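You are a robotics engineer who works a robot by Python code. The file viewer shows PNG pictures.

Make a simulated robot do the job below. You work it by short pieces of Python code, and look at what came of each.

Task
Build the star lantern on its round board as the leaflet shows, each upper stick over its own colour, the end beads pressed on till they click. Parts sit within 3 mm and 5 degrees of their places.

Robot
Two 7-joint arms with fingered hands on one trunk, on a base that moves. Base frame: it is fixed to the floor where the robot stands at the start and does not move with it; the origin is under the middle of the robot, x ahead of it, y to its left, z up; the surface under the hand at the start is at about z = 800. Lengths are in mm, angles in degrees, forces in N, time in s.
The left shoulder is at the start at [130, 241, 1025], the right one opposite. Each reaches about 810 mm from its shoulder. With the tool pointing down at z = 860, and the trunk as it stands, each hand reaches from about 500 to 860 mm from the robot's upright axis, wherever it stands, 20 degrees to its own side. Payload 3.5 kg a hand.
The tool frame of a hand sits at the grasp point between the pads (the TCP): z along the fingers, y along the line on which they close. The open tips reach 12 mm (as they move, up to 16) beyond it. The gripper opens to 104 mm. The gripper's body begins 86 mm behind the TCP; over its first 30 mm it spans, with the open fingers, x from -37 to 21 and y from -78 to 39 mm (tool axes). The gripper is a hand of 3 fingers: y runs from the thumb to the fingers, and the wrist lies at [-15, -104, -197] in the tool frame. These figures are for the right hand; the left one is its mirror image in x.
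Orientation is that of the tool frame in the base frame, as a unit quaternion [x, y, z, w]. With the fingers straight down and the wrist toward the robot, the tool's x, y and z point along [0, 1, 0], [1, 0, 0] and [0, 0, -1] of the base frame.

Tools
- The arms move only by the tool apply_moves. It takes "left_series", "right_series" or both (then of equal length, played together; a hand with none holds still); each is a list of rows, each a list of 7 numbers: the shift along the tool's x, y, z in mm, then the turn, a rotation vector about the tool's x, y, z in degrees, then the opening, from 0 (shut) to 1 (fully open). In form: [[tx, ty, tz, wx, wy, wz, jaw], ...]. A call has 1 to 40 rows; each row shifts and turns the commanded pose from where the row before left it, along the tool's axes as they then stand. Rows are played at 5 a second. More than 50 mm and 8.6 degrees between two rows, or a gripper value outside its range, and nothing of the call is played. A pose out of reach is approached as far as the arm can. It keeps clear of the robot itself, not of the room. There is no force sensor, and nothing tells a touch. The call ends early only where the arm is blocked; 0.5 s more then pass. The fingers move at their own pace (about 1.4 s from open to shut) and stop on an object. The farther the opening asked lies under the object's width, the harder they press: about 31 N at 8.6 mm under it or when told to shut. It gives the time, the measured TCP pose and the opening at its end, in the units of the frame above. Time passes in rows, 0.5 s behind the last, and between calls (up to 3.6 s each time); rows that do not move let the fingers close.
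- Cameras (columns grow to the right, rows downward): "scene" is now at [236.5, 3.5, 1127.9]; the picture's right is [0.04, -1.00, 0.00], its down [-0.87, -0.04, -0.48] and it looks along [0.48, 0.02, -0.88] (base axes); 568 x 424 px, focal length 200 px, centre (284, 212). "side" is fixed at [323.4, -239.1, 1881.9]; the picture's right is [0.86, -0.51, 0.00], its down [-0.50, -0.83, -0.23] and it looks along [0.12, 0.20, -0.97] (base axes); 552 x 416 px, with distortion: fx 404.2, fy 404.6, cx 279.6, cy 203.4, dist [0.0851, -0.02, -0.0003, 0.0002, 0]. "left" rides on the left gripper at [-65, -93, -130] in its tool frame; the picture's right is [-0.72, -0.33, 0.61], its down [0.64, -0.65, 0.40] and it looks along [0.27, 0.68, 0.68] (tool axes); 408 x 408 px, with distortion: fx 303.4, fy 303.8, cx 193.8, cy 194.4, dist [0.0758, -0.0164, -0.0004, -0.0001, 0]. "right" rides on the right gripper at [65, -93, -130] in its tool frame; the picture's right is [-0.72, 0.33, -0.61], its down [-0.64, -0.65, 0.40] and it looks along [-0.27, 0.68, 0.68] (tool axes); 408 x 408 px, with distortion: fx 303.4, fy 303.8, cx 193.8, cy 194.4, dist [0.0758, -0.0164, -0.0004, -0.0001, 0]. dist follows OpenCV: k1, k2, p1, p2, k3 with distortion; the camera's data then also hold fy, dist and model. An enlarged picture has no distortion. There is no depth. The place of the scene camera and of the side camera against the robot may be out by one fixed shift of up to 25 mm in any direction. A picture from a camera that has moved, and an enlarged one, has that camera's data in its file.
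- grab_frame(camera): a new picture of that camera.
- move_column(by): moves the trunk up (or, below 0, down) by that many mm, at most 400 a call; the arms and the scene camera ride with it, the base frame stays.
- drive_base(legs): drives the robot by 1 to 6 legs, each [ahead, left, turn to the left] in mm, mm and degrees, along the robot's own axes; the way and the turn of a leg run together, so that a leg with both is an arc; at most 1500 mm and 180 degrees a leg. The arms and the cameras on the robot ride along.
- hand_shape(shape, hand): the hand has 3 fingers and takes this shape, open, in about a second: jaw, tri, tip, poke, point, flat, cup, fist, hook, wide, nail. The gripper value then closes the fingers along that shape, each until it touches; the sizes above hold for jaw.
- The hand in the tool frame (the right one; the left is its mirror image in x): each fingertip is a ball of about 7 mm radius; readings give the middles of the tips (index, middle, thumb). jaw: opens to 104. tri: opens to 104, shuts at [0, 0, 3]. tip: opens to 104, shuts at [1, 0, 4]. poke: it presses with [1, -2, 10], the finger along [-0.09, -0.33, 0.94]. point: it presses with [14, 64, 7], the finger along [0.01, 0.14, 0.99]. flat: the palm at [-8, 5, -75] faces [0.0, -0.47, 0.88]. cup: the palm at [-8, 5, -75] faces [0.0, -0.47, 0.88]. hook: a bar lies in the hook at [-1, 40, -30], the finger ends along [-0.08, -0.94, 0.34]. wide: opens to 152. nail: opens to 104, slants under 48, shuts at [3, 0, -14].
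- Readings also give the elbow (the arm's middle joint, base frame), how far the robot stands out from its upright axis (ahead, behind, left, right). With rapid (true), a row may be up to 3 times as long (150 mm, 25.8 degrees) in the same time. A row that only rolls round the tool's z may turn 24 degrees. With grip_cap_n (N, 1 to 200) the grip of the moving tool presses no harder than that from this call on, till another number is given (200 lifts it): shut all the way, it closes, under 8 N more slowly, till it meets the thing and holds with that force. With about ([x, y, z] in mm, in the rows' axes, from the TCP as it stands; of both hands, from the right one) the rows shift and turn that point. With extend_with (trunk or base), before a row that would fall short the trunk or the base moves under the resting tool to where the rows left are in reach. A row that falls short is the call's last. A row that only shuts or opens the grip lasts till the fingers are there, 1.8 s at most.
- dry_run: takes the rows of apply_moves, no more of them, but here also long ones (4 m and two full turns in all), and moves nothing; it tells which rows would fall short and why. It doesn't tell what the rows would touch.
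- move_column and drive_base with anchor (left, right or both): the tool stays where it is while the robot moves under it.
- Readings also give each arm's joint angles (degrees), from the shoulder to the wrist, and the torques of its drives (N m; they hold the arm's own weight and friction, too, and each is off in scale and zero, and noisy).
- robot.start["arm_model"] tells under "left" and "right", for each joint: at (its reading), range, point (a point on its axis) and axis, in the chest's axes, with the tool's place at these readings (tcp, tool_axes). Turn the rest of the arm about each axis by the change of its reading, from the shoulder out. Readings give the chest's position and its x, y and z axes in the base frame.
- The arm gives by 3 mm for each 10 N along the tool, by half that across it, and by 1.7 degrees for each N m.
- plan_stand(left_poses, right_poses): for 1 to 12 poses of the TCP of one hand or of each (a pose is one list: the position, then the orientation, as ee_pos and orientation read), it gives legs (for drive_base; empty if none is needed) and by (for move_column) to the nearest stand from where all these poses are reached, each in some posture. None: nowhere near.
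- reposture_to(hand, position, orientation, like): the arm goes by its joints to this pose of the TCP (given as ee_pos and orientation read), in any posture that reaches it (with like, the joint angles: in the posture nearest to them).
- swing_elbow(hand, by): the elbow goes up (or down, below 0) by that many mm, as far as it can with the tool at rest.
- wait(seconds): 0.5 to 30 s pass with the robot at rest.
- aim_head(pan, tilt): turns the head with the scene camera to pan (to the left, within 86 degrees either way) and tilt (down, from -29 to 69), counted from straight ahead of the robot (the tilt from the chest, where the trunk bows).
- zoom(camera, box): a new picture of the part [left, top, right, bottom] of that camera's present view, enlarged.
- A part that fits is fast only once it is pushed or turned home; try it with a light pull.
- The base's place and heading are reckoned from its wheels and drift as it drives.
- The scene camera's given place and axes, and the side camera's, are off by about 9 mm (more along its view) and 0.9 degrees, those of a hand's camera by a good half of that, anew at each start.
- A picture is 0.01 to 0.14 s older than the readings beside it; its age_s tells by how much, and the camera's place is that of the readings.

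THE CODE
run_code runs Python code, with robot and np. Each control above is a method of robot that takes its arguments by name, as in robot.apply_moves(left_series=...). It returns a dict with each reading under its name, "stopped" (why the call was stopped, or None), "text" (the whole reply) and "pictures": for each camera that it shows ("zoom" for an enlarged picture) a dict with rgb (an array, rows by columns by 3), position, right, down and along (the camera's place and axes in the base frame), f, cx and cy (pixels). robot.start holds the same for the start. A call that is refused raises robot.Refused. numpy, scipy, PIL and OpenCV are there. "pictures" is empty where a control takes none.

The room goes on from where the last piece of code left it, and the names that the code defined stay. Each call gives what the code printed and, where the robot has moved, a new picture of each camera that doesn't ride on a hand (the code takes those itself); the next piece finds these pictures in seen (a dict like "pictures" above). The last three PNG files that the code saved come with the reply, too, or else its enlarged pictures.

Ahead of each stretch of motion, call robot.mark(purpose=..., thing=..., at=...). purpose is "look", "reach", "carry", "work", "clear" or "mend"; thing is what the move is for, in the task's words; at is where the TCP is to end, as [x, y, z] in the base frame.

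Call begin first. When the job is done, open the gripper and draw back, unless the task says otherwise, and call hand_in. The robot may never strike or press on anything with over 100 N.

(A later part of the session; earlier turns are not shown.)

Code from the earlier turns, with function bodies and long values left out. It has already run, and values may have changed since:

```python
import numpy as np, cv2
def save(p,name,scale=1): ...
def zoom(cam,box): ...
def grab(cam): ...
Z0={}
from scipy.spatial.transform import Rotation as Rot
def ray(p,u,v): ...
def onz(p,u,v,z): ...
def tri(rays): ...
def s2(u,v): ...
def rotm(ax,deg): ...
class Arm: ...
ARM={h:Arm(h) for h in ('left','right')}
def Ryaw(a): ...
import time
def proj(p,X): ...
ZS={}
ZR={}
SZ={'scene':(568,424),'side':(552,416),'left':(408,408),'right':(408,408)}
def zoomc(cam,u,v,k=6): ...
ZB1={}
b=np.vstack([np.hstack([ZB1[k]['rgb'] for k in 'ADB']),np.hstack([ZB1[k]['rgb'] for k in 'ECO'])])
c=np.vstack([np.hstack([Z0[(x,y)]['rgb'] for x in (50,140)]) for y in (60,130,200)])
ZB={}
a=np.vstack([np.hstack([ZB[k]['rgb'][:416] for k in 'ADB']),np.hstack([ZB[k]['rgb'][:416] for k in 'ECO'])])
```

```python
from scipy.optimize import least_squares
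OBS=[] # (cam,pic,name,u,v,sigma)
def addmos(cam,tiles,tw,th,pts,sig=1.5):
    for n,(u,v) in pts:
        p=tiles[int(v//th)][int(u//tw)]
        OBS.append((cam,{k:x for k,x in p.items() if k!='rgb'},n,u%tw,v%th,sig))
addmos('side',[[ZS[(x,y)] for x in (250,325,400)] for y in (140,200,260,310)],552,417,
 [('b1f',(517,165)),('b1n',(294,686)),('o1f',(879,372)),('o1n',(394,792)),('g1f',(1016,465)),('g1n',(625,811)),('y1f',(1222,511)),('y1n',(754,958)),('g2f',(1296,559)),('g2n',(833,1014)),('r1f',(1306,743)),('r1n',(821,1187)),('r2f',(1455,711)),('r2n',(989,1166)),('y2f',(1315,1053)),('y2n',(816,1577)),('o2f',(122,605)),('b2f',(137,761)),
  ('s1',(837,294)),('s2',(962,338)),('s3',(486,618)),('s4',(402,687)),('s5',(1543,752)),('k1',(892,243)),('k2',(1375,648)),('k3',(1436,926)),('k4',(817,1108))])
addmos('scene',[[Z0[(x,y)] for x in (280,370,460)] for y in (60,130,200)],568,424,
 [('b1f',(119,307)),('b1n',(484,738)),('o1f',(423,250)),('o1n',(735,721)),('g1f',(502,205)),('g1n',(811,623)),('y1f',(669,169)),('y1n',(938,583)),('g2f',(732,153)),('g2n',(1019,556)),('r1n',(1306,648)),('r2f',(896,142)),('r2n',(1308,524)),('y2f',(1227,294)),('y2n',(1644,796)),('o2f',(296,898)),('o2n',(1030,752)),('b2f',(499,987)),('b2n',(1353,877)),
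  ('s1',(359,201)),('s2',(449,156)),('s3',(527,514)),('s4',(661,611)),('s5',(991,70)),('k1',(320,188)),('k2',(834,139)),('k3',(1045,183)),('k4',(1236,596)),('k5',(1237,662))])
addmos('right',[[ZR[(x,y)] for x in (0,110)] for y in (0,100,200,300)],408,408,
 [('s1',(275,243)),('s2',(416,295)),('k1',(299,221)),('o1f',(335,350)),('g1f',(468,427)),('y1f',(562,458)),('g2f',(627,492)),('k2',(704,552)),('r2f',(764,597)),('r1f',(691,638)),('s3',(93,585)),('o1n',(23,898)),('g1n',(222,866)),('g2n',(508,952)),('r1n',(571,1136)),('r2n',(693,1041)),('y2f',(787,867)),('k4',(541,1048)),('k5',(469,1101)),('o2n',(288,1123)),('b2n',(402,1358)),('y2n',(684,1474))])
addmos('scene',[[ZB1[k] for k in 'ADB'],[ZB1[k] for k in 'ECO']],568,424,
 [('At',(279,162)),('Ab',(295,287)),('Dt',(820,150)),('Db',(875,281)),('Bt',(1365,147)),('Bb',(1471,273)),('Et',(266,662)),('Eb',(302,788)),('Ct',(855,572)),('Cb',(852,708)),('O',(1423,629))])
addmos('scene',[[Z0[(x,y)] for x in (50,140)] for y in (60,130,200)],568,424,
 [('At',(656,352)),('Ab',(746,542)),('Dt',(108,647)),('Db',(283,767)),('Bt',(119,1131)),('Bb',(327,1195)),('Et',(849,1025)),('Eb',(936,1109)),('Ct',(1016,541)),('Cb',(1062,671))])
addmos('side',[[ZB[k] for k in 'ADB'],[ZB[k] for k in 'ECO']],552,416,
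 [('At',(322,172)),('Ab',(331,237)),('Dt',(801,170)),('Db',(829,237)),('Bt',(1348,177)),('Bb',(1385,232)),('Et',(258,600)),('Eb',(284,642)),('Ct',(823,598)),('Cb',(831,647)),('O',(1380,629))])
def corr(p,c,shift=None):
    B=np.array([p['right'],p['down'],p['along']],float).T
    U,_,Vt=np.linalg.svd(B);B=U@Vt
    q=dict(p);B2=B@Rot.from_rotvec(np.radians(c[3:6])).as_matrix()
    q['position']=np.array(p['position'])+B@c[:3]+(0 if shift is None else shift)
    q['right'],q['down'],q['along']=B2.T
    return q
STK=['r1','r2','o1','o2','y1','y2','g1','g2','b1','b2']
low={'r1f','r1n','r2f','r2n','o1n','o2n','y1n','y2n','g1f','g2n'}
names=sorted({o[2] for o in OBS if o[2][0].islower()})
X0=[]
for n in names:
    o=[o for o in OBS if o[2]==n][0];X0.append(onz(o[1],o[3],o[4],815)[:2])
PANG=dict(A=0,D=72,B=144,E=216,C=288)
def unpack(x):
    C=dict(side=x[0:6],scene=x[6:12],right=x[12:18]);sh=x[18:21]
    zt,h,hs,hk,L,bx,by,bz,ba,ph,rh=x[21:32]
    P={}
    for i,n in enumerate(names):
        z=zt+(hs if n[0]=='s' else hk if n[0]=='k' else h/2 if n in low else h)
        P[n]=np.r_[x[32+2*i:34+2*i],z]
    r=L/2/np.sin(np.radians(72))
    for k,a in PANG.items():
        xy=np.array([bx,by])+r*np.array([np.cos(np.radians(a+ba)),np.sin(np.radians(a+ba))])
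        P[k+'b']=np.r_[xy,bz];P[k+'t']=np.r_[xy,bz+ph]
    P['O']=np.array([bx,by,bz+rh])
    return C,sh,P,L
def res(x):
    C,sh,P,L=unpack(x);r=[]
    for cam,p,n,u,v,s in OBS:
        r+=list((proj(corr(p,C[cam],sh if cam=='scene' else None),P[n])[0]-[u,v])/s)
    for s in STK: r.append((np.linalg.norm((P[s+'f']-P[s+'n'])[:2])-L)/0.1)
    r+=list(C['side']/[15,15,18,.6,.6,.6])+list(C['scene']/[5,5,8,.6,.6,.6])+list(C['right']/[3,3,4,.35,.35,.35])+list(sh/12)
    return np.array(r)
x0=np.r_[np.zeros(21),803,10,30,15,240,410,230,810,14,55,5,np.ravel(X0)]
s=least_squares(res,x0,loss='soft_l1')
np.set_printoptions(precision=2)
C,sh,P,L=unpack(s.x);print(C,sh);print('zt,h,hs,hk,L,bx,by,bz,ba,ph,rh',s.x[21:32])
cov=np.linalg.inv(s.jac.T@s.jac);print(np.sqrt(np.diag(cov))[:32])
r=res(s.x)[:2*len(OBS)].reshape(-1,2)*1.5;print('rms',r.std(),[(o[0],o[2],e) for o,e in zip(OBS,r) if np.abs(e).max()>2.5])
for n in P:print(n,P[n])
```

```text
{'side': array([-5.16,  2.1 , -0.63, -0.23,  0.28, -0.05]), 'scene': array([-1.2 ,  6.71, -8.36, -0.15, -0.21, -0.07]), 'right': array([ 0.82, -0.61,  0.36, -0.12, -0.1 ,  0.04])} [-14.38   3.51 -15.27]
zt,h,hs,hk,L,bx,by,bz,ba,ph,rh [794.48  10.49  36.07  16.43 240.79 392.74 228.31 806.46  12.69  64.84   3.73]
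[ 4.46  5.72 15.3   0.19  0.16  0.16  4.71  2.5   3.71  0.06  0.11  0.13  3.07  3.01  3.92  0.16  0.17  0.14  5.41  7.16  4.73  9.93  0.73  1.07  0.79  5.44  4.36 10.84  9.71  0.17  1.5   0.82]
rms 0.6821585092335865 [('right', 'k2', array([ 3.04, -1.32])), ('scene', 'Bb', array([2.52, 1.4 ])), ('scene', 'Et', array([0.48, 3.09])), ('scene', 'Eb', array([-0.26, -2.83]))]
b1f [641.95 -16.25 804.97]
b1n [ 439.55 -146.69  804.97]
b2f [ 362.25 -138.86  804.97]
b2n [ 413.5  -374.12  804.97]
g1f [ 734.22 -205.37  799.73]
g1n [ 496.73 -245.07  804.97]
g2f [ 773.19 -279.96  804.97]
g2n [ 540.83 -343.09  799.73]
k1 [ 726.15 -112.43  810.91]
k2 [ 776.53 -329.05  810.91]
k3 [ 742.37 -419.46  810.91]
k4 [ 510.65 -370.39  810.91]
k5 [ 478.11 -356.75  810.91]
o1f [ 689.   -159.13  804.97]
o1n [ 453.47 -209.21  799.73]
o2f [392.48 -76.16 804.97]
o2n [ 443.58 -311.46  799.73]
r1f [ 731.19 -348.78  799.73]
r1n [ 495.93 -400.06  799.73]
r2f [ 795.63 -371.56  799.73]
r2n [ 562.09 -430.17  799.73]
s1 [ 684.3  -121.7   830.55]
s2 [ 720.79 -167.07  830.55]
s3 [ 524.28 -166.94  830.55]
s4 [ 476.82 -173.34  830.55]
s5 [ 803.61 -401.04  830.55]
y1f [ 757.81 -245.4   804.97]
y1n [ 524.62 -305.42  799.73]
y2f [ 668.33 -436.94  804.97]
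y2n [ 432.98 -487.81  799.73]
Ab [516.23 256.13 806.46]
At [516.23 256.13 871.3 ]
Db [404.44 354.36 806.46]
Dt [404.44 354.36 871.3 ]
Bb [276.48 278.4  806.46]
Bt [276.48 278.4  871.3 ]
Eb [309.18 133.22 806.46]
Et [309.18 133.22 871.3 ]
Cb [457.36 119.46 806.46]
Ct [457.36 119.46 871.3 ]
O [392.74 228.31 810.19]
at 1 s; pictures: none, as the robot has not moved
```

```python
def rotv(ax,th):
    th=np.asarray(th);K=np.array([[0,-ax[2],ax[1]],[ax[2],0,-ax[0]],[-ax[1],ax[0],0]])
    return np.eye(3)+np.sin(th)[...,None,None]*K+(1-np.cos(th))[...,None,None]*(K@K)
def sub1(ax,u,v):
    u=u-(u@ax)[...,None]*ax;v=v-(v@ax)[...,None]*ax
    return np.arctan2(np.cross(u,v)@ax,(u*v).sum(-1))
def dav(R,a1,a2,a3,sg):
    # R=R1 R2 R3
    v=R@a3;c=np.clip(v@a1,-1,1)
    ph=sub1(a2,a3,a1)
    t2=ph+sg*np.arccos(c)
    R2=rotv(a2,t2);t1=sub1(a1,R2@a3,v)
    R3=np.swapaxes(rotv(a1,t1)@R2,-1,-2)@R
    t3=sub1(a3,np.broadcast_to(a2,v.shape),R3@a2)
    return t1,t2,t3
PSI=np.radians(np.arange(0,360,4.))
def allik(h,p,R):
    a=ARM[h];S=a.P[1];W0=a.P[5];E0=a.P[3]
    w_t=a.R.T@(W0-a.t);W=p+R@w_t;d=np.linalg.norm(W-S)
    q4=np.linspace(a.rng[3,0]+15,a.rng[3,1],200)
    R4=rotv(a.A[3],np.radians(q4-a.q0[3]));dd=np.linalg.norm(E0+R4@(W0-E0)-S,axis=1)
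    if d>dd.max() or d<dd.min(): return np.zeros((0,7)),np.zeros((0,3))
    o=np.argsort(dd);t4=np.interp(d,dd[o],q4[o]);R4=rotm(a.A[3],t4-a.q0[3]);W1=E0+R4@(W0-E0)-S
    n=(W-S)/d;Ra=Rot.align_vectors([n],[W1/np.linalg.norm(W1)])[0].as_matrix()
    Rs=rotv(n,PSI)@Ra;El=S+Rs@(E0-S)
    Rw=np.swapaxes(Rs@R4,-1,-2)@(R@a.R.T)
    Q=[];EE=[]
    for s1 in (1,-1):
        A=dav(Rs,*a.A[:3],s1)
        for s2 in (1,-1):
            B=dav(Rw,*a.A[4:],s2)
            q=np.degrees(np.stack(list(A)+[np.zeros(len(PSI))]+list(B),1))+a.q0;q[:,3]=t4
            q=(q+180)%360-180
            ok=((q>=a.rng[:,0]-.3)&(q<=a.rng[:,1]+.3)).all(1);Q.append(q[ok]);EE.append(El[ok])
    return np.vstack(Q),np.vstack(EE)
Q,E=allik('right',ARM['right'].t,ARM['right'].R);print(len(Q),Q[np.argmin(np.abs(Q-ARM['right'].q0).sum(1))])
def chest(bx,by,hd,pitch=17.96,dz=0,cx=109.4):
    Rz=rotm([0,0,1],hd);return np.array([bx,by,0])+Rz@np.array([cx,1.5,1029.5+dz]),Rz@rotm([0,1,0],pitch)
def sols(h,pos,yaw,ch,R=None):
    c,Rc=ch;R=Ryaw(yaw) if R is None else R
    Q,E=allik(h,Rc.T@(np.array(pos,float)-c),Rc.T@R)
    return Q,(Rc@E.T).T+c,E
def margin(h,pos,yaw,ch,branch=-1,R=None):
    Q,E,Ec=sols(h,pos,yaw,ch,R)
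    if not len(Q):return -1,None
    a=ARM[h];m=np.minimum(Q-a.rng[:,0],a.rng[:,1]-Q).min(1)
    ok=(E[:,2]>930)&((np.abs(Ec[:,1])>230)|(Ec[:,0]>230))
    if branch: ok&=(Q[:,5]*branch>0)
    if not ok.any():return -1,None
    m=np.where(ok,m,-1);i=np.argmax(m);return m[i],(Q[i],E[i])
for hd,bx,by in ((0,0,0),(15,0,0),(30,0,0),(15,-20,80),(30,-20,80)):
  print('stand',hd,bx,by)
  ch=chest(bx,by,hd)
  for nm,pos in (('board',[393,228,850]),('mid',[620,-260,802]),('far',[680,-400,802]),('near',[400,-220,802]),('b1',[540,-80,802]),('y2',[550,-462,802])):
    print('%6s'%nm,' '.join('%3d'%margin('right',pos,y,ch)[0] for y in range(-135,200,15)))
print('       '+' '.join('%3d'%y for y in range(-135,200,15)))
```

```text
46 [ 105.66   71.25  -28.65  133.04   97.52 -115.16   56.94]
stand 0 0 0
 board  -1  -1  -1  -1  -1  -1  -1  -1  -1  -1  -1   1   6  10  12  12  11   7   1  -1  -1  -1  -1
   mid   8  13  16  18  23  25  30  35  35  36  39  44  51  56  46  38  28  19  -1  -1  -1  -1  -1
   far  -1  -1  20  24  28  34  40  47  54  60  62  60  49  28  -1  -1  -1  -1  -1  -1  -1  -1  -1
  near  20  14   7  -1  -1  -1  -1  -1  -1  -1  -1  -1  -1   2   8  14  20  24  28  31  28  26  22
    b1   2   2   8  13  17  23  27  28  26  23  23  24  28  33  40  47  47  38  31  25  19  15  12
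    y2  11  15  18  21  26  31  32  32  34  38  44  52  50  41  33  25  16   8   0  -1   3  10  18
stand 15 0 0
 board  -1  -1  -1  -1  -1  -1  -1   0   4   8  13  19  24  28  31  33  33  31  27  22  16   9   2
   mid   7   7  13  15  19  24  26  23  22  23  27  32  39  46  46  38  32  25  19  13   9  13  17
   far  21  24  21  21  27  32  38  45  48  52  59  59  49  39  28  -1  -1  -1  -1  -1  -1  -1  -1
  near  11   6   1  -1  -1  -1  -1  -1  -1  -1  -1  -1  -1  -1   1   6  10  14  17  18  19  19  17
    b1  13   6  -1   3   7  14  20  14  10   7   7   9  13  18  24  31  38  41  35  30  26  21  18
    y2  22  24  29  32  29  26  25  26  29  34  36  40  41  39  32  25  19  14  11  10  14  19  25
stand 30 0 0
 board  16  13  11   7   1  -1   4  13  18  21  23  18  15  14  15  19  24  30  37  45  38  30  25
   mid  17  14  16  22  26  20  16  15  15  17  22  28  33  37  41  37  31  26  21  18  17  20  22
   far  30  38  35  34  37  40  41  40  43  43  41  41  43  37  26  -1  -1  -1  -1  -1  -1  -1  -1
  near  -1  -1  -1  -1  -1  -1  -1  -1  -1  -1  -1  -1  -1  -1   1   5   8  11  12  12  12  10   7
    b1  16  11   4  -1   0   9   5   0  -1  -1  -1  -1   2   8  14  21  27  32  35  30  25  25  21
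    y2  41  38  38  32  27  25  25  28  32  33  30  26  25  26  27  21  15  11   9  13  17  23  29
stand 15 -20 80
 board  10   7   5   1  -1   2  10  13  17  21  21  18  16  17  19  24  30  37  42  38  32  26  20
   mid  16  14  18  22  26  31  33  31  32  35  39  46  54  48  39  31  23  14   6   0  -1   6  13
   far  -1  -1  35  33  32  37  47  53  60  62  59  45  15  -1  -1  -1  -1  -1  -1  -1  -1  -1  -1
  near  10   4  -1  -1  -1  -1  -1  -1  -1  -1  -1  -1   4  10  15  20  24  27  28  29  28  26  22
    b1   7   0   0   6  13  18  16  11   8   8   9  12  18  24  31  38  41  36  30  25  21  17  15
    y2  36  33  33  37  41  42  40  40  43  43  42  44  38  28  -1  -1  -1  -1  -1  -1  -1  -1  18
stand 30 -20 80
 board  20  20  17  12   5  -1   0   8  17  11   6   2   0   1   3   8  13  20  26  33  36  30  26
   mid  29  25  27  30  33  29  26  26  28  31  37  34  34  39  37  29  22  16  11   9  11  14  20
   far  -1  37  48  47  46  47  49  51  48  45  44  42  -1  -1  -1  -1  -1  -1  -1  -1  -1  -1  -1
  near   6   0  -1  -1  -1  -1  -1  -1  -1  -1  -1   2   8  11  14  17  20  26  26  26  24  20  16
    b1   9   2   0   4  11   8   3  -1  -1  -1   1   5  11  17  24  30  36  35  31  28  26  24  21
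    y2  42  51  51  50  46  44  45  46  41  35  30  31  32  17  -1  -1  -1  -1  -1  -1  -1  -1  22
       -135 -120 -105 -90 -75 -60 -45 -30 -15   0  15  30  45  60  75  90 105 120 135 150 165 180 195
at 1 s; pictures: none, as the robot has not moved
```

```python
def mid(a,b,z): return np.r_[((P[a]+P[b])/2)[:2],z]
JOB=[('r1',102.3,'A','B',84.7),('r2',-75.9,'A','B',84.7),('o1',-78,'B','C',48.7),('o2',12.3,'B','C',48.7),('y1',104.4,'C','D',12.7),('y2',102.2,'C','D',12.7),('g1',99.5,'D','E',-23.3),('g2',-74.8,'D','E',-23.3),('b1',122.8,'E','A',120.7),('b2',12.3,'E','A',-59.3)]
def evalstand(ch,verbose=False):
    out=[]
    for s_,y1,a,b,y2 in JOB:
        best=(-9,)
        for fl in (0,180):
            m=[margin('right',mid(s_+'f',s_+'n',z),y1+fl,ch)[0] for z in (802,870)]
            if min(m)>best[0]: m+=[margin('right',mid(a+'b',b+'b',z),y2+fl,ch)[0] for z in (815,900)]
            if min(m)>best[0]:best=(min(m),s_,fl,np.round(m))
        out.append(best)
        if best[0]<0 and not verbose: return -1
    for n in ['s5','k3','k2','s1','At','Dt','Bt','Et','Ct']:
        m=[margin('right',P[n],y,ch)[0] for y in (-30,0,30,60,90)]
        out.append((max(m),n,np.round(m)))
    if verbose:
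        for o in out:print(o)
    return min(o[0] for o in out)
t0=time.time()
for pitch,dz in ((18,0),(18,100),(9,100),(0,100),(0,200),(9,200)):
    R_=[]
    for hd in (0,15,30,45):
        for bx in (-120,-60,0,60):
            for by in (0,70,140):
                if bx*.975+by*.22>70: continue
                R_.append((round(float(evalstand(chest(bx,by,hd,pitch,dz,354*np.sin(np.radians(pitch)))))),hd,bx,by))
    print(pitch,dz,sorted(R_)[::-1][:6],time.time()-t0)
```

```text
18 0 [(7, 30, 0, 0), (5, 45, 0, 0), (3, 30, 0, 70), (1, 45, -60, 0), (1, 15, 0, 70), (-1, 45, 60, 0)] 4.152073383331299
18 100 [(4, 30, 0, 0), (1, 45, 0, 0), (1, 30, 0, 70), (-1, 45, 60, 0), (-1, 45, 0, 140), (-1, 45, 0, 70)] 8.26055383682251
9 100 [(12, 30, 0, 0), (6, 45, 0, 0), (3, 30, 60, 0), (0, 45, 60, 0), (-1, 45, 0, 140), (-1, 45, 0, 70)] 11.732732057571411
0 100 [(13, 30, 60, 0), (10, 45, 0, 0), (4, 45, 60, 0), (-1, 45, 0, 140), (-1, 45, 0, 70), (-1, 45, -60, 140)] 14.19284200668335
0 200 [(9, 45, 60, 0), (4, 30, 60, 0), (-1, 45, 0, 140), (-1, 45, 0, 70), (-1, 45, 0, 0), (-1, 45, -60, 140)] 15.279859781265259
9 200 [(11, 30, 60, 0), (10, 45, 60, 0), (2, 45, 0, 0), (-1, 45, 0, 140), (-1, 45, 0, 70), (-1, 45, -60, 140)] 17.084922790527344
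at 1 s; pictures: none, as the robot has not moved
```

```python
evalstand(chest(0,0,30),True)
def pose(h,r):
    return np.array(r[h+'_ee_pos'],float),Rot.from_quat(r[h+'_orientation']).as_matrix()
p0,Rr=pose('right',robot.start)
def onerow(p0,R0_,p1,R1,j):
    return list(R0_.T@(np.array(p1)-p0))+list(np.degrees(Rot.from_matrix(R0_.T@R1).as_rotvec()))+[j]
for tgt,y in (([400,-220,802],12),([900,-240,802],0),([950,-240,802],0),([600,-240,1500],0),([700,-240,1400],0)):
    r=robot.dry_run(right_series=[onerow(p0,Rr,tgt,Ryaw(y),1)])
    print(tgt,r['text'],[k for k in r.keys()])
```

```text
(np.float64(16.743286610672214), 'r1', 0, array([22., 17., 26., 28.]))
(np.float64(26.259699617807314), 'r2', 0, array([38., 35., 26., 28.]))
(np.float64(15.005338124210766), 'o1', 180, array([40., 34., 23., 15.]))
(np.float64(11.615981802175497), 'o2', 180, array([12., 12., 23., 15.]))
(np.float64(24.03133348031328), 'y1', 0, array([29., 24., 28., 28.]))
(np.float64(17.379742883219194), 'y2', 180, array([29., 29., 24., 17.]))
(np.float64(22.82700859947454), 'g1', 180, array([23., 23., 42., 40.]))
(np.float64(18.591323738841993), 'g2', 180, array([23., 19., 42., 40.]))
(np.float64(27.944380897261908), 'b1', 0, array([34., 33., 28., 30.]))
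(np.float64(7.308835284367092), 'b2', 180, array([ 7.,  8., 28., 30.]))
(np.float64(52.268852843261385), 's5', array([51., 52., -1., -1., -1.]))
(np.float64(50.322506031538836), 'k3', array([48., 50., 49., -1., -1.]))
(np.float64(57.430136375413426), 'k2', array([50., 57., 57., 18., -1.]))
(np.float64(45.248233234530176), 's1', array([29., 26., 32., 45., 42.]))
(np.float64(45.72561704612377), 'At', array([19., 30., 37., 37., 46.]))
(np.float64(33.64004723479002), 'Dt', array([-1.,  8., 19., 29., 34.]))
(np.float64(20.6434788441739), 'Bt', array([-1.,  4., 12., 21., 20.]))
(np.float64(6.799926541165064), 'Et', array([-1.,  7., -1., -1., -1.]))
(np.float64(17.76738913346088), 'Ct', array([18., 10.,  3.,  4., 13.]))
[400, -220, 802] right hand would fall short: row 1 (row 1: joint 4 at its end (1 is at the shoulder); short by 188.0 mm and 9.0 degrees; the last pose is in reach with the trunk moved by 100.0 mm; with extend_with the robot looks for a place from which the rows are in reach)
right fingertips at the last pose, as now bent (base frame): [[455.0, -204.0, 798.0], [460.0, -220.0, 797.0], [342.0, -234.0, 799.0]] ['stopped', 'text', 'right hand would fall short', 'right fingertips at the last pose, as now bent (base frame)', 'pictures']
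[900, -240, 802] right hand would fall short: row 1 (row 1: the arm is stretched; short by 93.0 mm and 0.0 degrees; no clear posture reaches the last pose from here; it does with the base 200.0 mm ahead and 0.0 to the left; with extend_with the robot looks for a place from which the rows are in reach)
right fingertips at the last pose, as now bent (base frame): [[958.0, -235.0, 798.0], [959.0, -252.0, 797.0], [841.0, -241.0, 799.0]] ['stopped', 'text', 'right hand would fall short', 'right fingertips at the last pose, as now bent (base frame)', 'pictures']
[950, -240, 802] right hand would fall short: row 1 (row 1: the arm is stretched; short by 147.0 mm and 0.0 degrees; no clear posture reaches the last pose from here; it does with the base 200.0 mm ahead and 0.0 to the left; with extend_with the robot looks for a place from which the rows are in reach)
right fingertips at the last pose, as now bent (base frame): [[1008.0, -235.0, 798.0], [1009.0, -252.0, 797.0], [891.0, -241.0, 799.0]] ['stopped', 'text', 'right hand would fall short', 'right fingertips at the last pose, as now bent (base frame)', 'pictures']
[600, -240, 1500] right hand would fall short: row 1 (row 1: joint 6 at its end (1 is at the shoulder); short by 186.0 mm and 0.0 degrees; the last pose is in reach with the trunk moved by 400.0 mm; with extend_with the robot looks for a place from which the rows are in reach)
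right fingertips at the last pose, as now bent (base frame): [[658.0, -233.0, 1496.0], [659.0, -250.0, 1495.0], [541.0, -239.0, 1497.0]] ['stopped', 'text', 'right hand would fall short', 'right fingertips at the last pose, as now bent (base frame)', 'pictures']
[700, -240, 1400] right hand would fall short: row 1 (row 1: the arm is stretched; short by 157.0 mm and 0.0 degrees; the last pose is in reach with the trunk moved by 450.0 mm; with extend_with the robot looks for a place from which the rows are in reach)
right fingertips at the last pose, as now bent (base frame): [[758.0, -233.0, 1396.0], [759.0, -250.0, 1395.0], [641.0, -239.0, 1397.0]] ['stopped', 'text', 'right hand would fall short', 'right fingertips at the last pose, as now bent (base frame)', 'pictures']
at 1 s; pictures: scene, side
```

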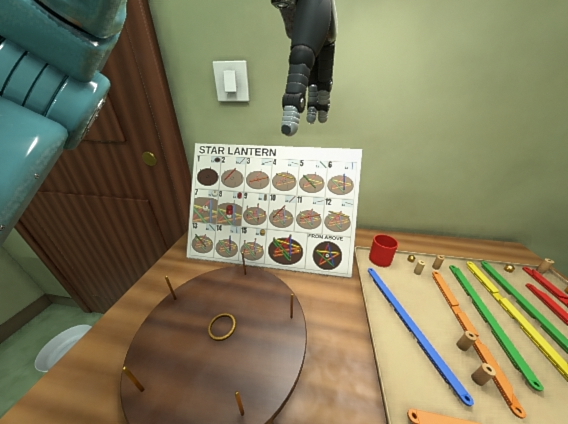

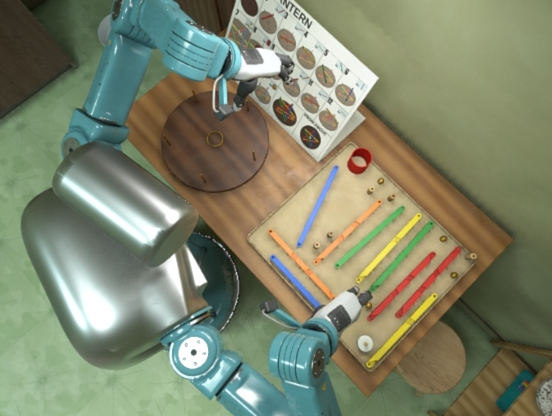

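```python
robot.mark(purpose='reach',thing='red stick',at=[400,-311,1142])
r=robot.move_column(by=100)
print(r['text'])
LAST=r
```

```text
time: 3.2
left_ee_pos: [492.5, 113.8, 1248.5]
left_orientation: [0.707, 0.707, -0.002, -0.002]
left_width: 103.9
left_shape: jaw
left_fingertips: [[-6.1, 58.2, 2.8], [11.8, 59.1, 4.4], [-0.7, -58.3, 1.5]]
left_joint angles: [127.8, 23.7, -60.3, 90.1, 79.6, -115.1, 61.6]
left_joint torques: [15.2, -0.4, 3.45, -1.48, -0.34, 0.32, 0.0]
left_elbow: [337.0, 338.2, 1268.2]
right_ee_pos: [399.7, -312.4, 1141.0]
right_orientation: [0.707, 0.707, -0.002, 0.0]
right_width: 103.5
right_shape: jaw
right_fingertips: [[6.0, 57.7, 3.2], [-11.1, 58.7, 4.3], [0.0, -59.3, 1.8]]
right_joint angles: [96.3, 66.2, -30.7, 127.5, 89.2, -115.2, 52.7]
right_joint torques: [7.83, 0.03, 4.27, -1.39, -0.4, 0.41, 0.07]
right_elbow: [227.9, -514.3, 1140.4]
trunk travel left (down, up): [-225.0, 529.0]
robot x, y, heading: [1.5, -0.3, -0.1]
stands out: [569.0, 240.0, 413.0, 586.0]
chest position: [71.2, 0.2, 1130.5]
chest axes: [[0.9806, 0.0, -0.1959], [0.0, 1.0, 0.0], [0.1959, 0.0, 0.9806]]
head pan, tilt: [21.9, 30.0]
at 3 s; pictures: scene, side
```

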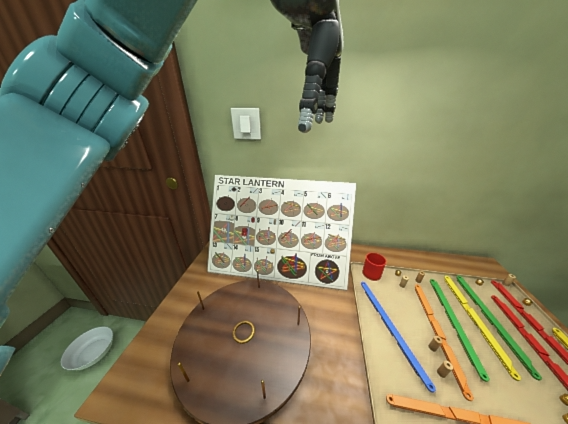

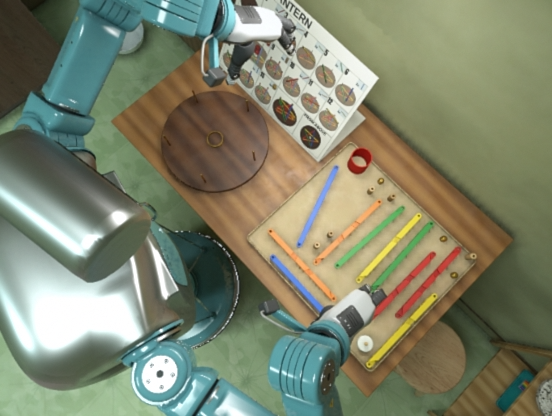

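```python
def ch2(bx,by,hd,dz):
    pitch=max(0,17.96-0.0666*dz);return chest(bx,by,hd,pitch,dz,355*np.sin(np.radians(pitch)))
t0=time.time()
for dz in (50,100,150):
    R_=[]
    for hd in (10,20,30,40,50):
        for bx in (-40,0,30,60,90):
            for by in (-80,-40,0,40,80):
                if bx*.975+by*.22>85: continue
                R_.append((round(float(evalstand(ch2(bx,by,hd,dz)))),hd,bx,by))
    print(dz,sorted(R_)[::-1][:10],time.time()-t0)
```

```text
50 [(12, 40, -40, -80), (11, 30, -40, -40), (9, 30, 0, -40), (8, 40, -40, -40), (8, 30, 0, 0), (8, 30, -40, 0), (7, 50, -40, -80), (7, 30, 30, 40), (7, 20, 60, 80), (7, 20, 30, 40)] 21.28297448158264
100 [(14, 40, -40, -80), (12, 40, -40, -40), (11, 30, 0, -40), (9, 50, -40, -80), (9, 30, 0, 0), (8, 50, 0, -40), (8, 40, 0, -80), (8, 30, -40, -40), (8, 20, 30, 40), (7, 30, 30, -40)] 43.23930788040161
150 [(12, 50, -40, -80), (11, 40, 0, -80), (9, 40, 0, -40), (8, 50, 0, -80), (8, 40, 30, -40), (8, 40, 30, -80), (8, 30, 30, 0), (7, 50, 30, 0), (7, 50, 30, -40), (7, 30, 60, 40)] 59.927655935287476
at 3 s; pictures: none, as the robot has not moved
```

```python
np.set_printoptions(precision=0)
for st in ((0,0,30,100),(-10,-40,35,100),(-40,-80,40,100)):
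    ch=ch2(*st);print('stand',st)
    print('       '+' '.join('%3d'%y for y in range(-135,240,15)))
    T={s_:mid(s_+'f',s_+'n',802) for s_ in STK}
    T.update({a+b:mid(a+'b',b+'b',850) for a,b in ('AB','BC','CD','DE','EA')})
    T.update({n:P[n] for n in ('At','Bt','Ct','Dt','Et','O','s5','s4','k5')})
    for nm,pos in T.items():
        print('%6s'%nm,' '.join('%3d'%margin('right',pos,y,ch)[0] for y in range(-135,240,15)))
ch=ch2(0,0,30,100)
for s_,y1,a,b,y2 in JOB:
    for fl in (0,180):
        m1=margin('right',mid(s_+'f',s_+'n',802),y1+fl,ch);m2=margin('right',mid(a+'b',b+'b',880),y2+fl,ch)
        print(s_,fl,round(m1[0]),m1[1],round(m2[0]),m2[1])
```

```text
34  36  39  37  33  30  26  23  20  19  14  14  20  26  33  39  42
    g1  21  17  13  15  20  24  27  24  23  23  26  31  37  44  49  47  41  35  29  25  20  19  23  26  21
    g2  33  29  26  24  28  37  38  36  36  39  43  49  50  48  46  37  28  19  -1  -1  -1  -1  16  24  33
    b1  16   9   0  -1   2  10  18  16  12  10  10  12  15  20  26  33  39  46  42  37  32  27  25  22  16
    b2  10   5   0  -1  -1  -1  -1  -1  -1  -1  -1  -1   0   5   9  13  17  19  21  21  21  19  17  14  10
    AB  -1  -1  -1  -1  -1   3   7  11  15  19  25  31  37  37  39  43  47  45  41  36  29  21  10  -1  -1
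    BC  20  16  13   8   1   2   5  10  17  23  28  23  20  19  21  24  29  36  43  50  43  37  30  25  20
    CD  -1  -1  -1   1   5   9  13  17  21  26  31  36  35  35  37  41  47  51  47  41  35  26  17  -1  -1
    DE  10   5   3   1  -1   2   7  10  14  18  23  29  30  28  29  32  37  44  45  41  35  29  23  16  10
    EA  18  14   9   2   2   6  11  15  23  27  29  26  23  23  26  30  36  43  50  47  40  32  27  22  18
    At  -1  -1  -1  -1  -1  -1  12  19  24  30  36  41  47  50  52  51  49  44  37  21  -1  -1  -1  -1  -1
    Bt   0  -1  -1  -1  -1  -1  -1  -1   2   6  11  16  22  27  30  32  36  37  35  31  27  21  14   7   0
    Ct  19  16  10   3   1   5   9  16  23  21  17  14  14  15  19  24  30  37  45  43  36  31  26  22  19
    Dt  -1  -1  -1  -1  -1  -1  -1  -1  -1   6  13  19  24  28  30  31  30  27  20  -1  -1  -1  -1  -1  -1
    Et  30  26  22  19  15   9   1  -1   2  11  10   5   2   0   1   4   8  14  20  26  33  39  37  32  30
     O  10   7   4  -1   0   4  10  15  18  23  28  33  31  31  32  36  42  49  48  43  37  31  23  16  10
    s5  -1  -1  -1  -1  -1  39  48  51  49  42  25  -1  -1  -1  -1  -1  -1  -1  -1  -1  -1  -1  -1  -1  -1
    s4  18  14   7   0  -1   3  -1  -1  -1  -1  -1  -1   2   7  13  19  24  29  33  36  33  30  26  23  18
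    k5  25  23  19  13   8   5   3   3   6  10  15  21  27  28  26  26  30  34  33  31  31  33  31  29  25
stand (-40, -80, 40, 100)
       -135 -120 -105 -90 -75 -60 -45 -30 -15   0  15  30  45  60  75  90 105 120 135 150 165 180 195 210 225
    r1  37  35  32  30  37  38  35  33  34  38  43  43  42  40  37  35  28  20  13  -1   6  15  22  30  37
    r2  -1  37  43  39  37  48  49  46  48  50  51  50  49  42  -1  -1  -1  -1  -1  -1  -1  -1  -1  -1  -1
    o1  18  14  11   9  14  19  24  19  17  17  18  22  27  33  40  48  46  41  35  31  24  22  25  22  18
    o2  23  19  14   9   4  -1  -1  -1  -1  -1  -1  -1  -1   3   8  13  18  22  25  28  29  29  28  26  23
    y1  31  28  24  22  25  31  38  34  34  35  39  44  50  49  49  42  34  26  18  10  -1   7  16  23  31
    y2  43  40  37  36  35  31  30  31  34  35  36  37  34  31  27  23  20  18  15  11  18  25  30  37  43
    g1  26  21  18  17  20  25  31  28  26  27  30  34  40  47  49  47  41  34  27  23  19  14  21  26  26
    g2  29  34  29  27  27  36  42  40  39  41  46  49  50  48  47  37  28  -1  -1  -1  -1  -1  -1  19  29
    b1  13   6   3  -1   5  12  19  22  17  15  15  16  20  25  31  37  45  47  42  36  31  26  23  20  13
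    b2  14   9   5   0  -1  -1  -1  -1  -1  -1  -1  -1  -1   4   9  14  17  20  23  24  24  23  21  18  14
    AB  -1  -1  -1  -1  -1  -1   7  12  17  23  29  34  40  45  46  49  48  46  41  35  26  -1  -1  -1  -1
    BC  17  13   8   2   1   6  10  15  22  26  29  29  26  26  27  31  36  43  51  49  41  34  27  21  17
    CD  -1  -1  -1  -1  -1   9  14  18  24  29  32  38  42  42  44  49  54  52  47  40  31  -1  -1  -1  -1
    DE  -1  -1  -1  -1   2   6   9  13  17  22  27  33  36  35  36  39  45  50  46  42  35  28  19   8  -1
    EA  10   7   1   0   5  10  15  21  25  28  30  32  30  30  32  37  43  51  53  45  37  29  22  16  10
    At  -1  -1  -1  -1  -1  -1  -1  18  25  31  38  44  49  51  52  51  48  42  18  -1  -1  -1  -1  -1  -1
    Bt  -1  -1  -1  -1  -1  -1  -1   2   6  10  15  20  26  32  36  39  40  40  37  33  28  21  13   1  -1
    Ct  15  12   5  -1   3   8  13  20  23  27  23  21  20  22  25  31  37  45  49  41  34  27  23  19  15
    Dt  -1  -1  -1  -1  -1  -1  -1  -1  -1   6  14  20  25  29  32  32  30  24  -1  -1  -1  -1  -1  -1  -1
    Et  27  25  22  17  11   4  -1   3   7  16  15  10   7   6   7   9  14  20  26  33  40  41  34  30  27
     O  -1  -1  -1  -1   6  10  14  17  21  26  30  35  38  38  39  43  49  52  48  43  36  28  17  -1  -1
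    s5  -1  -1  -1  -1  -1  26  40  44  43  36  -1  -1  -1  -1  -1  -1  -1  -1  -1  -1  -1  -1  -1  -1  -1
    s4  17  13   6   0  -1   7   3  -1  -1  -1  -1   0   4  10  16  22  27  33  37  36  31  29  25  21  17
    k5  26  24  22  16  11   7   4   4   6   9  14  20  26  30  27  25  29  33  34  32  29  33  33  30  26
r1 0 26 (array([  63.,   81.,  -75.,   40.,  137.,  -89., -122.]), array([ 399., -384., 1084.])) 36 (array([ 77.,  22., -72., 108.,  55., -71.,  27.]), array([ 472., -102., 1015.]))
r1 180 40 (array([-11., 101., -13., 100.,  62., -75., 132.]), array([ 385., -397., 1163.])) -1 None
r2 0 36 (array([  89.,   84., -100.,   80.,   56.,  -79.,  113.]), array([ 396., -390., 1107.])) 36 (array([ 77.,  22., -72., 108.,  55., -71.,  27.]), array([ 472., -102., 1015.]))
r2 180 -1 None -1 None
o1 0 14 (array([ 101.,   68., -115.,  113.,   65., -101.,  157.]), array([ 451., -327., 1113.])) 14 (array([ 87.,  24., -87., 130.,  41., -93.,  83.]), array([ 486., -106., 1054.]))
o1 180 46 (array([  8.,  81., -11.,  91., 118., -67., -81.]), array([ 367., -407., 1069.])) 19 (array([ 113.,   -4., -117.,   71.,  138.,  -94., -136.]), array([ 431.,   24., 1171.]))
o2 0 -1 None 14 (array([ 87.,  24., -87., 130.,  41., -93.,  83.]), array([ 486., -106., 1054.]))
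o2 180 25 (array([ -35.,  120.,    4.,  119.,  124.,  -65., -141.]), array([ 439., -323., 1211.])) 19 (array([ 113.,   -4., -117.,   71.,  138.,  -94., -136.]), array([ 431.,   24., 1171.]))
y1 0 33 (array([  65.,   76.,  -69.,   54.,  129.,  -82., -107.]), array([ 413., -369., 1077.])) 30 (array([ 115.,    7., -113.,  108.,   63.,  -84.,  122.]), array([ 460.,  -25., 1185.]))
y1 180 23 (array([  99.,   77., -111.,   98.,   58.,  -92.,  134.]), array([ 423., -363., 1111.])) 21 (array([ 105.,   -1., -111.,   49.,  140.,  -94., -118.]), array([ 442.,   15., 1134.]))
y2 0 20 (array([  23.,   86.,  -45.,   33.,  143.,  -95., -136.]), array([ 371., -407., 1087.])) 30 (array([ 115.,    7., -113.,  108.,   63.,  -84.,  122.]), array([ 460.,  -25., 1185.]))
y2 180 38 (array([ 41., 108., -73., 106.,  57., -64., 129.]), array([ 321., -431., 1190.])) 21 (array([ 105.,   -1., -111.,   49.,  140.,  -94., -118.]), array([ 442.,   15., 1134.]))
g1 0 42 (array([ 34.,  80., -35.,  75., 122., -72., -90.]), array([ 386., -393., 1071.])) 12 (array([ 112.,  -11., -109.,   93.,   84., -103.,  155.]), array([ 404.,   54., 1172.]))
g1 180 20 (array([ 106.,   70., -121.,  102.,   65.,  -95.,  148.]), array([ 446., -335., 1122.])) 39 (array([ 94.,  16., -89.,  86., 115., -69., -63.]), array([ 480.,  -62., 1088.]))
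g2 0 28 (array([ 102.,   79., -115.,   93.,   57.,  -87.,  127.]), array([ 415., -372., 1115.])) 12 (array([ 112.,  -11., -109.,   93.,   84., -103.,  155.]), array([ 404.,   54., 1172.]))
g2 180 25 (array([  80.,   69.,  -93.,   32.,  138.,  -90., -120.]), array([ 440., -336., 1077.])) 39 (array([ 94.,  16., -89.,  86., 115., -69., -63.]), array([ 480.,  -62., 1088.]))
b1 0 47 (array([ 69.,  73., -74.,  96., 117., -67., -83.]), array([ 423., -356., 1072.])) 38 (array([ 108.,   34., -108.,  106.,  110.,  -41.,  -31.]), array([ 499., -157., 1149.]))
b1 180 13 (array([ 101.,   53., -116.,  120.,   62., -102.,  158.]), array([ 484., -258., 1112.])) 6 (array([ 131.,  -17., -136.,   85.,  125.,  -83.,  165.]), array([ 364.,   57., 1250.]))
b2 0 -1 None 6 (array([ 131.,  -17., -136.,   85.,  125.,  -83.,  165.]), array([ 364.,   57., 1250.]))
b2 180 19 (array([ -20.,  123.,  -21.,  125.,  123.,  -56., -151.]), array([ 417., -333., 1245.])) 38 (array([ 108.,   34., -108.,  106.,  110.,  -41.,  -31.]), array([ 499., -157., 1149.]))
at 3 s; pictures: none, as the robot has not moved
```

```python
np.set_printoptions(precision=1)
def u2(a): return np.array([np.cos(np.radians(a)),np.sin(np.radians(a)),0])
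def segd(p,a,b):
    p,a,b=p[:2],a[:2],b[:2];t=np.clip((p-a)@(b-a)/((b-a)@(b-a)),0,1);return np.linalg.norm(p-a-t*(b-a))
def clearance(tcp,yaw,w,skip,P_=None):
    P_=P_ or P
    x=u2(yaw+90);y=u2(yaw);out=[]
    for nm,t in (('i',tcp+6*x+(w/2+7)*y),('m',tcp-11*x+(w/2+7)*y),('t',tcp-(w/2+7)*y)):
        for s_ in STK:
            if s_ not in skip: out.append((round(segd(t,P_[s_+'f'],P_[s_+'n'])-7-6.5,1),nm,s_))
        for n in P_:
            if n[0] in 'sk' and n not in skip: out.append((round(np.linalg.norm((t-P_[n])[:2])-7-8,1),nm,n))
    return sorted(out)[0]
OPT=[('r1',102.3,'A','B',84.7),('r2',-75.9,'A','B',84.7),('o1',-78,'B','C',48.7),('o1',102,'B','C',228.7),('o2',192.3,'B','C',228.7),('y1',104.4,'C','D',12.7),('y2',102.2,'C','D',12.7),('g1',99.5,'D','E',-23.3),('g1',-80.5,'D','E',156.7),('g2',105.2,'D','E',156.7),('g2',-74.8,'D','E',-23.3),('b1',122.8,'E','A',120.7),('b2',192.3,'E','A',120.7)]
stands=[(0,0,30,100),(0,0,35,100),(-10,-40,35,100),(0,-40,30,100),(-30,-60,35,100)]
for s_,y1,a,b,y2 in OPT:
    for off in (58,-58):
        p1=mid(s_+'f',s_+'n',802)+off*u2(y1+90);p2=mid(a+'b',b+'b',880)+off*u2(y2+90)
        print(s_,y1,y2,off,[(round(margin('right',p1,y1,ch2(*st))[0]),round(margin('right',p2,y2,ch2(*st))[0])) for st in stands],clearance(p1,y1,22,[s_]))
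for n in ('s5','k3','At','Bt','Ct','Dt','Et'):
    print(n,[[round(margin('right',P[n],y,ch2(*st))[0]) for y in (0,30,60,100)] for st in stands])
```

```text
r1 102.3 84.7 58 [(27, 30), (25, 25), (26, 35), (29, 35), (28, 41)] (np.float64(11.9), 't', 'r2')
r1 102.3 84.7 -58 [(-1, 44), (-1, 38), (-1, 48), (-1, 43), (-1, 48)] (np.float64(8.2), 't', 'r2')
r2 -75.9 84.7 58 [(41, 30), (44, 25), (41, 35), (37, 35), (42, 41)] (np.float64(2.0), 'i', 'k3')
r2 -75.9 84.7 -58 [(46, 44), (45, 38), (43, 48), (41, 43), (43, 48)] (np.float64(-0.7), 'm', 'y2')
o1 -78 48.7 58 [(20, 20), (19, 15), (19, 25), (19, 28), (21, 31)] (np.float64(18.4), 'm', 'g1')
o1 -78 48.7 -58 [(8, 11), (8, 6), (5, 15), (4, 19), (6, 21)] (np.float64(2.9), 't', 's3')
o1 102 228.7 58 [(39, 22), (36, 23), (36, 21), (36, 17), (40, 16)] (np.float64(-5.2), 'm', 's3')
o1 102 228.7 -58 [(44, 13), (43, 20), (45, 12), (46, 3), (44, 5)] (np.float64(18.8), 't', 'g1')
o2 192.3 228.7 58 [(29, 22), (26, 23), (27, 21), (28, 17), (32, 16)] (np.float64(11.3), 'i', 'b2')
o2 192.3 228.7 -58 [(24, 13), (20, 20), (24, 12), (26, 3), (30, 5)] (np.float64(7.6), 't', 'b1')
y1 104.4 12.7 58 [(36, 23), (31, 28), (37, 24), (39, 17), (39, 23)] (np.float64(8.3), 't', 'g2')
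y1 104.4 12.7 -58 [(-1, 25), (-1, 19), (22, 29), (25, 31), (-1, 32)] (np.float64(6.7), 't', 'g2')
y2 102.2 12.7 58 [(23, 23), (22, 28), (27, 24), (29, 17), (27, 23)] (np.float64(41.4), 'm', 'r1')
y2 102.2 12.7 -58 [(-1, 25), (-1, 19), (-1, 29), (18, 31), (-1, 32)] (np.float64(-1.3), 'i', 'r2')
g1 99.5 -23.3 58 [(42, 7), (33, 12), (40, 7), (47, 0), (45, 5)] (np.float64(15.1), 'i', 'o1')
g1 99.5 -23.3 -58 [(37, 7), (37, 4), (39, 10), (40, 11), (38, 14)] (np.float64(18.6), 't', 'y1')
g1 -80.5 156.7 58 [(24, 41), (22, 35), (24, 46), (24, 41), (23, 46)] (np.float64(18.1), 'i', 'y1')
g1 -80.5 156.7 -58 [(17, 28), (16, 37), (13, 27), (12, 17), (14, 20)] (np.float64(15.3), 't', 'o1')
g2 105.2 156.7 58 [(32, 41), (31, 35), (34, 46), (36, 41), (34, 46)] (np.float64(8.0), 'm', 'y1')
g2 105.2 156.7 -58 [(-1, 28), (-1, 37), (-1, 27), (-1, 17), (-1, 20)] (np.float64(6.5), 'm', 'y1')
g2 -74.8 -23.3 58 [(32, 7), (32, 12), (30, 7), (30, 0), (30, 5)] (np.float64(6.6), 't', 'y1')
g2 -74.8 -23.3 -58 [(33, 7), (34, 4), (31, 10), (27, 11), (30, 14)] (np.float64(8.2), 't', 'y1')
b1 122.8 120.7 58 [(36, 24), (33, 19), (35, 28), (36, 32), (40, 35)] (np.float64(30.0), 't', 's3')
b1 122.8 120.7 -58 [(44, 53), (44, 48), (45, 54), (44, 45), (44, 49)] (np.float64(87.1), 't', 's1')
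b2 192.3 120.7 58 [(25, 24), (24, 19), (23, 28), (23, 32), (26, 35)] (np.float64(11.2), 't', 'o2')
b2 192.3 120.7 -58 [(16, 53), (13, 48), (15, 54), (16, 45), (20, 49)] (np.float64(11.3), 't', 'o2')
s5 [[32, -1, -1, -1], [35, -1, -1, -1], [42, -1, -1, -1], [45, -1, -1, -1], [34, -1, -1, -1]]
k3 [[58, 27, -1, -1], [59, 27, -1, -1], [61, 41, -1, -1], [66, 45, -1, -1], [61, 36, -1, -1]]
At [[30, 42, 48, 50], [31, 41, 41, 56], [30, 42, 51, 50], [24, 35, 43, 42], [28, 40, 47, 45]]
Bt [[5, 14, 26, 30], [9, 18, 22, 25], [7, 16, 28, 35], [1, 11, 21, 30], [6, 17, 28, 36]]
Ct [[18, 11, 13, 26], [13, 6, 8, 21], [22, 15, 16, 29], [26, 18, 19, 32], [28, 21, 22, 36]]
Dt [[7, 19, 28, 31], [14, 25, 35, 39], [7, 19, 28, 31], [-1, 11, 20, 22], [2, 16, 25, 27]]
Et [[9, 1, -1, 3], [5, -1, -1, -1], [12, 6, 1, 7], [14, 9, 4, 11], [17, 10, 6, 13]]
at 3 s; pictures: none, as the robot has not moved
```

```python
def virt(st,wps):
    bx,by,hd=st;Rz=rotm([0,0,1],-hd)
    p,R=pose('right',LAST);rows=[]
    for pos,yaw in wps:
        p1=Rz@(np.array(pos)-[bx,by,0])+[1.5,-.3,0];R1=Ryaw(yaw-hd)
        rows.append(onerow(p,R,p1,R1,0.25));p,R=p1,R1
    r=robot.dry_run(right_series=rows);return r['text'].split('\n')[0]
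def up(p,z): return np.r_[p[:2],z]
def seq(s_,y1,a,b,y2,off,start=None):
    p1=mid(s_+'f',s_+'n',802)+off*u2(y1+90);p2=mid(a+'b',b+'b',880)+off*u2(y2+90)
    w=[]
    if abs(y1-33)>120: w.append(([560,-150,950],(33+y1)/2))
    w+=[(up(p1,900),y1),(p1,y1),(up(p1,900),y1)]
    w+=[(up((p1+p2)/2+[60,0,0],920),(y1+y2)/2),(up(p2,900),y2),(up(p2,813),y2),(up(p2,900),y2)]
    return w
for st in ((-20,-50,33),):
  for o in OPT:
    print(o,virt(st,seq(*o,58)))
```

```text
('r1', 102.3, 'A', 'B', 84.7) every row is in reach
('r2', -75.9, 'A', 'B', 84.7) every row is in reach
('o1', -78, 'B', 'C', 48.7) every row is in reach
('o1', 102, 'B', 'C', 228.7) every row is in reach
('o2', 192.3, 'B', 'C', 228.7) every row is in reach
('y1', 104.4, 'C', 'D', 12.7) every row is in reach
('y2', 102.2, 'C', 'D', 12.7) every row is in reach
('g1', 99.5, 'D', 'E', -23.3) every row is in reach
('g1', -80.5, 'D', 'E', 156.7) every row is in reach
('g2', 105.2, 'D', 'E', 156.7) every row is in reach
('g2', -74.8, 'D', 'E', -23.3) every row is in reach
('b1', 122.8, 'E', 'A', 120.7) every row is in reach
('b2', 192.3, 'E', 'A', 120.7) every row is in reach
at 3 s; pictures: scene, side
```

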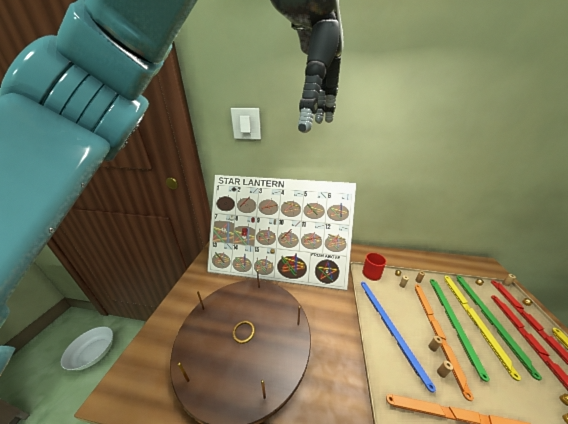

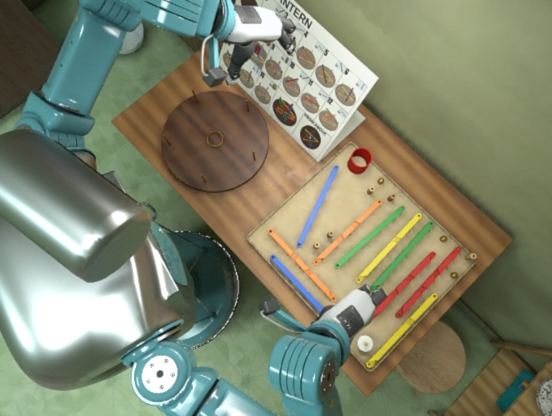

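```python
src='''
import numpy as np, cv2, time
from scipy.ndimage import map_coordinates, gaussian_filter, gaussian_filter1d
from scipy.optimize import least_squares, minimize
from PIL import Image, ImageDraw
def meta(p): return {k:v for k,v in p.items() if k!='rgb'}
def nodist(p): return {k:v for k,v in p.items() if k not in('dist','model','rgb')}
def samp(img,uv):
    uv=np.asarray(uv);sh=uv.shape[:-1];c=[uv[...,1].ravel()-.5,uv[...,0].ravel()-.5]
    return np.stack([map_coordinates(img[...,k],c,order=1,mode='nearest') for k in range(3)],-1).reshape(sh+(3,))
def circ(c,r,n=48,B=None):
    a=np.linspace(0,2*np.pi,n,endpoint=False);B=np.eye(3) if B is None else B
    return np.array(c)+r*(np.cos(a)[:,None]*B[:,0]+np.sin(a)[:,None]*B[:,1])
def findhole(img,pc,X,r=3.0,search=25,B=None,rout=4.6):
    """pc: corrected zoom camera. returns centre uv, radius scale, quality"""
    im=gaussian_filter(img.astype(float),(.7,.7,0))
    c0=proj(pc,X)[0];E=(proj(pc,circ(X,r,48,B))-c0)
    g=np.arange(-search,search+.1,1.5);G=np.stack(np.meshgrid(g,g),-1).reshape(-1,2)
    Es=E[::2]
    o=samp(im,c0+G[:,None]+Es*1.35);i=samp(im,c0+G[:,None]+Es*.65)
    lo=o.sum(-1);li=i.sum(-1)
    d=np.linalg.norm(o-i,axis=-1)/(np.linalg.norm(o,axis=-1)+20)
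    sc=np.sort(d,1)[:,:16].mean(1)+0.5*((lo-li)/(lo+30)).mean(1)-1.0*o.std(1).sum(-1)/(o.mean(1).sum(-1)+30)
    c=c0+G[np.argmax(sc)];s=1.
    t=np.linspace(.55,1.45,46)
    for it in range(3):
        pr=samp(im,c+E[:,None]*s*t[None,:,None])
        ref=pr[:,-8:].mean(1,keepdims=True);dd=np.linalg.norm(pr-ref,axis=-1)
        gr=-np.gradient(gaussian_filter1d(dd,1.,axis=1),axis=1);gr[:,:5]=0;gr[:,-6:]=0
        k=np.argmax(gr,1);w=gr[np.arange(48),k]
        tt=np.array([(t[j-3:j+4]*np.clip(gr[n,j-3:j+4],0,None)**2).sum()/max(1e-9,(np.clip(gr[n,j-3:j+4],0,None)**2).sum()) if j>=3 else 1 for n,j in enumerate(k)])
        pts=c+E*s*tt[:,None]
        T=np.roll(E,-1,0)-np.roll(E,1,0);N=np.c_[T[:,1],-T[:,0]];N/=np.linalg.norm(N,axis=1)[:,None]
        ww=np.clip(w/max(1e-6,np.median(w)),0,1.)
        f=lambda x:ww*((pts-x[:2]-E*x[2])*N).sum(1)
        x=least_squares(f,[c[0],c[1],s],loss='cauchy',f_scale=.4).x;c=x[:2];s=float(np.clip(x[2],.6,1.5))
    e=np.abs(f(x));return dict(uv=c,s=s,med=float(np.median(e)),inl=float((e<.7).mean()),sc=float(sc.max()),E=E*s,d=c-c0)
def findpost(img,pc,Xb,Xt,r=2.5,search=25,lo=.08,hi=.92):
    im=gaussian_filter(img.astype(float),(.8,.8,0))
    h=np.linspace(lo,hi,40);X=np.array(Xb)+h[:,None]*(np.array(Xt)-Xb)
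    c=proj(pc,X);ax=c[-1]-c[0];ax/=np.linalg.norm(ax);n=np.array([-ax[1],ax[0]])
    v=X-pc['position'];sd=np.cross(v,np.array(Xt)-Xb);sd/=np.linalg.norm(sd,axis=1)[:,None]
    w=np.abs((proj(pc,X+r*sd)-c)@n)
    H,W=img.shape[:2];ok=(c[:,0]>8)&(c[:,0]<W-8)&(c[:,1]>8)&(c[:,1]<H-8)
    if ok.sum()<12: return None
    X,c,w,h=X[ok],c[ok],w[ok],h[ok];hh=(h-h[0])/(h[-1]-h[0])
    M=search+w.max()*1.5+8;t=np.arange(-M,M,.25)
    pr=samp(im,c[:,None]+t[None,:,None]*n)
    pr=np.log(pr+12)
    g=np.linalg.norm(np.gradient(pr,axis=1),axis=-1)*4;g=np.sqrt(np.minimum(g,.25))
    def at(off): return map_coordinates(g,[np.broadcast_to(np.arange(len(h)),off.shape),(off+M)*4],order=1,mode='nearest')
    def score(a,b,s):
        m=np.asarray(a)[...,None]*(1-hh)+np.asarray(b)[...,None]*hh
        e1=at(m+w*s).mean(-1);e2=at(m-w*s).mean(-1);bg=(at(m+w*s+4).mean(-1)+at(m-w*s-4).mean(-1))/2
        return np.sqrt(e1*e2)-.7*bg
    A,D=np.meshgrid(np.arange(-search,search,.5),np.arange(-4,4.1,.5));S=score(A-D/2,A+D/2,1.)
    k=np.unravel_index(np.argmax(S),S.shape);x0=np.array([A[k]-D[k]/2,A[k]+D[k]/2,1.])
    o=minimize(lambda x:-score(x[0],x[1],x[2]),x0,method='Nelder-Mead',options=dict(initial_simplex=[x0,x0+[.5,0,0],x0+[0,.5,0],x0+[0,0,.06]],xatol=.01))
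    a,b,s=o.x
    return dict(p0=c[0]+a*n,p1=c[-1]+b*n,h0=h[0],h1=h[-1],n=n,s=s,sc=-o.fun,w=w[[0,-1]]*s,d=np.array([a,b]))
def tile(img,c,draw,half=45,k=3,label=''):
    x0,y0=int(c[0])-half,int(c[1])-half
    im=Image.fromarray(img).crop((x0,y0,x0+2*half,y0+2*half)).resize((int(2*half*k),int(2*half*k)),Image.BICUBIC)
    d=ImageDraw.Draw(im)
    for pts,col in draw:
        for q in pts:
            x,y=(q[0]-x0)*k,(q[1]-y0)*k;d.ellipse([x-.8,y-.8,x+.8,y+.8],fill=col)
    d.text((3,3),label,fill=(255,255,255));return np.array(im)
def sheet(ts,name,nc=6):
    if not ts: return
    S=max(t.shape[0] for t in ts);ts=[cv2.resize(t,(S,S)) for t in ts];nc=min(nc,len(ts))
    while len(ts)%nc: ts.append(np.zeros_like(ts[0]))
    Image.fromarray(np.vstack([np.hstack(ts[i:i+nc]) for i in range(0,len(ts),nc)])).save(name)
'''
exec(src)
CAL=dict(C);CAL['left']=np.zeros(6);SH=sh.copy()
def cc(cam,p): return corr(meta(p),CAL[cam],SH if cam=='scene' else None)
def zoomat(cam,base,X,k=6,fix=None):
    q=(fix or cc)(cam,nodist(base));d=(np.array(X)-q['position'])@q['along']
    if d<30:return None
    u,v=proj(q,X)[0];W,H=SZ[cam]
    if not(3<u<W-3 and 3<v<H-3):return None
    return zoomc(cam,u,v,k)
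def detect(cam,hn,pn,search=25,name='a.png'):
    base=grab(cam);out=[];ts=[]
    for n in hn:
        z=zoomat(cam,base,P[n])
        if z is None: continue
        d=findhole(z['rgb'],cc(cam,z),P[n],RH,search);out.append(('hole',n,meta(z),d))
        ts.append(tile(z['rgb'],d['uv'],[(d['uv']+d['E'][::2],(0,255,255))],half=35,label='%s s%.2f i%.2f q%.2f'%(n,d['s'],d['inl'],d['sc'])))
    for n in pn:
        m=(P[n+'b']+P[n+'t'])/2;z=zoomat(cam,base,m)
        if z is None: continue
        d=findpost(z['rgb'],cc(cam,z),P[n+'b'],P[n+'t'],RP,search)
        if d is None: continue
        out.append(('post',n,meta(z),d));l=np.linspace(0,1,14)[:,None];ln=d['p0']*(1-l)+d['p1']*l;w=(d['w'][0]*(1-l)+d['w'][1]*l)*d['n']
        hf=int(max(35,np.linalg.norm(d['p1']-d['p0'])*.7))
        ts.append(tile(z['rgb'],ln.mean(0),[(ln+w,(0,255,255)),(ln-w,(0,255,255))],half=hf,k=105/hf,label='%s s%.2f q%.2f'%(n,d['s'],d['sc'])))
    sheet(ts,name,8);return base,out
RH=3.0;RP=2.5
HN=[s_+e for s_ in STK for e in 'fn']+['s1','s2','s3','s4','s5']
t0=time.time()
D1={}
for cam,nm in (('side','a.png'),('scene','b.png'),('right','c.png')):
    D1[cam]=detect(cam,HN,'ABCDE',name=nm);print(cam,time.time()-t0)
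```

```text
side 21.258230209350586
scene 36.53935122489929
right 48.1715202331543
at 3 s; pictures: a.png, b.png, c.png
```

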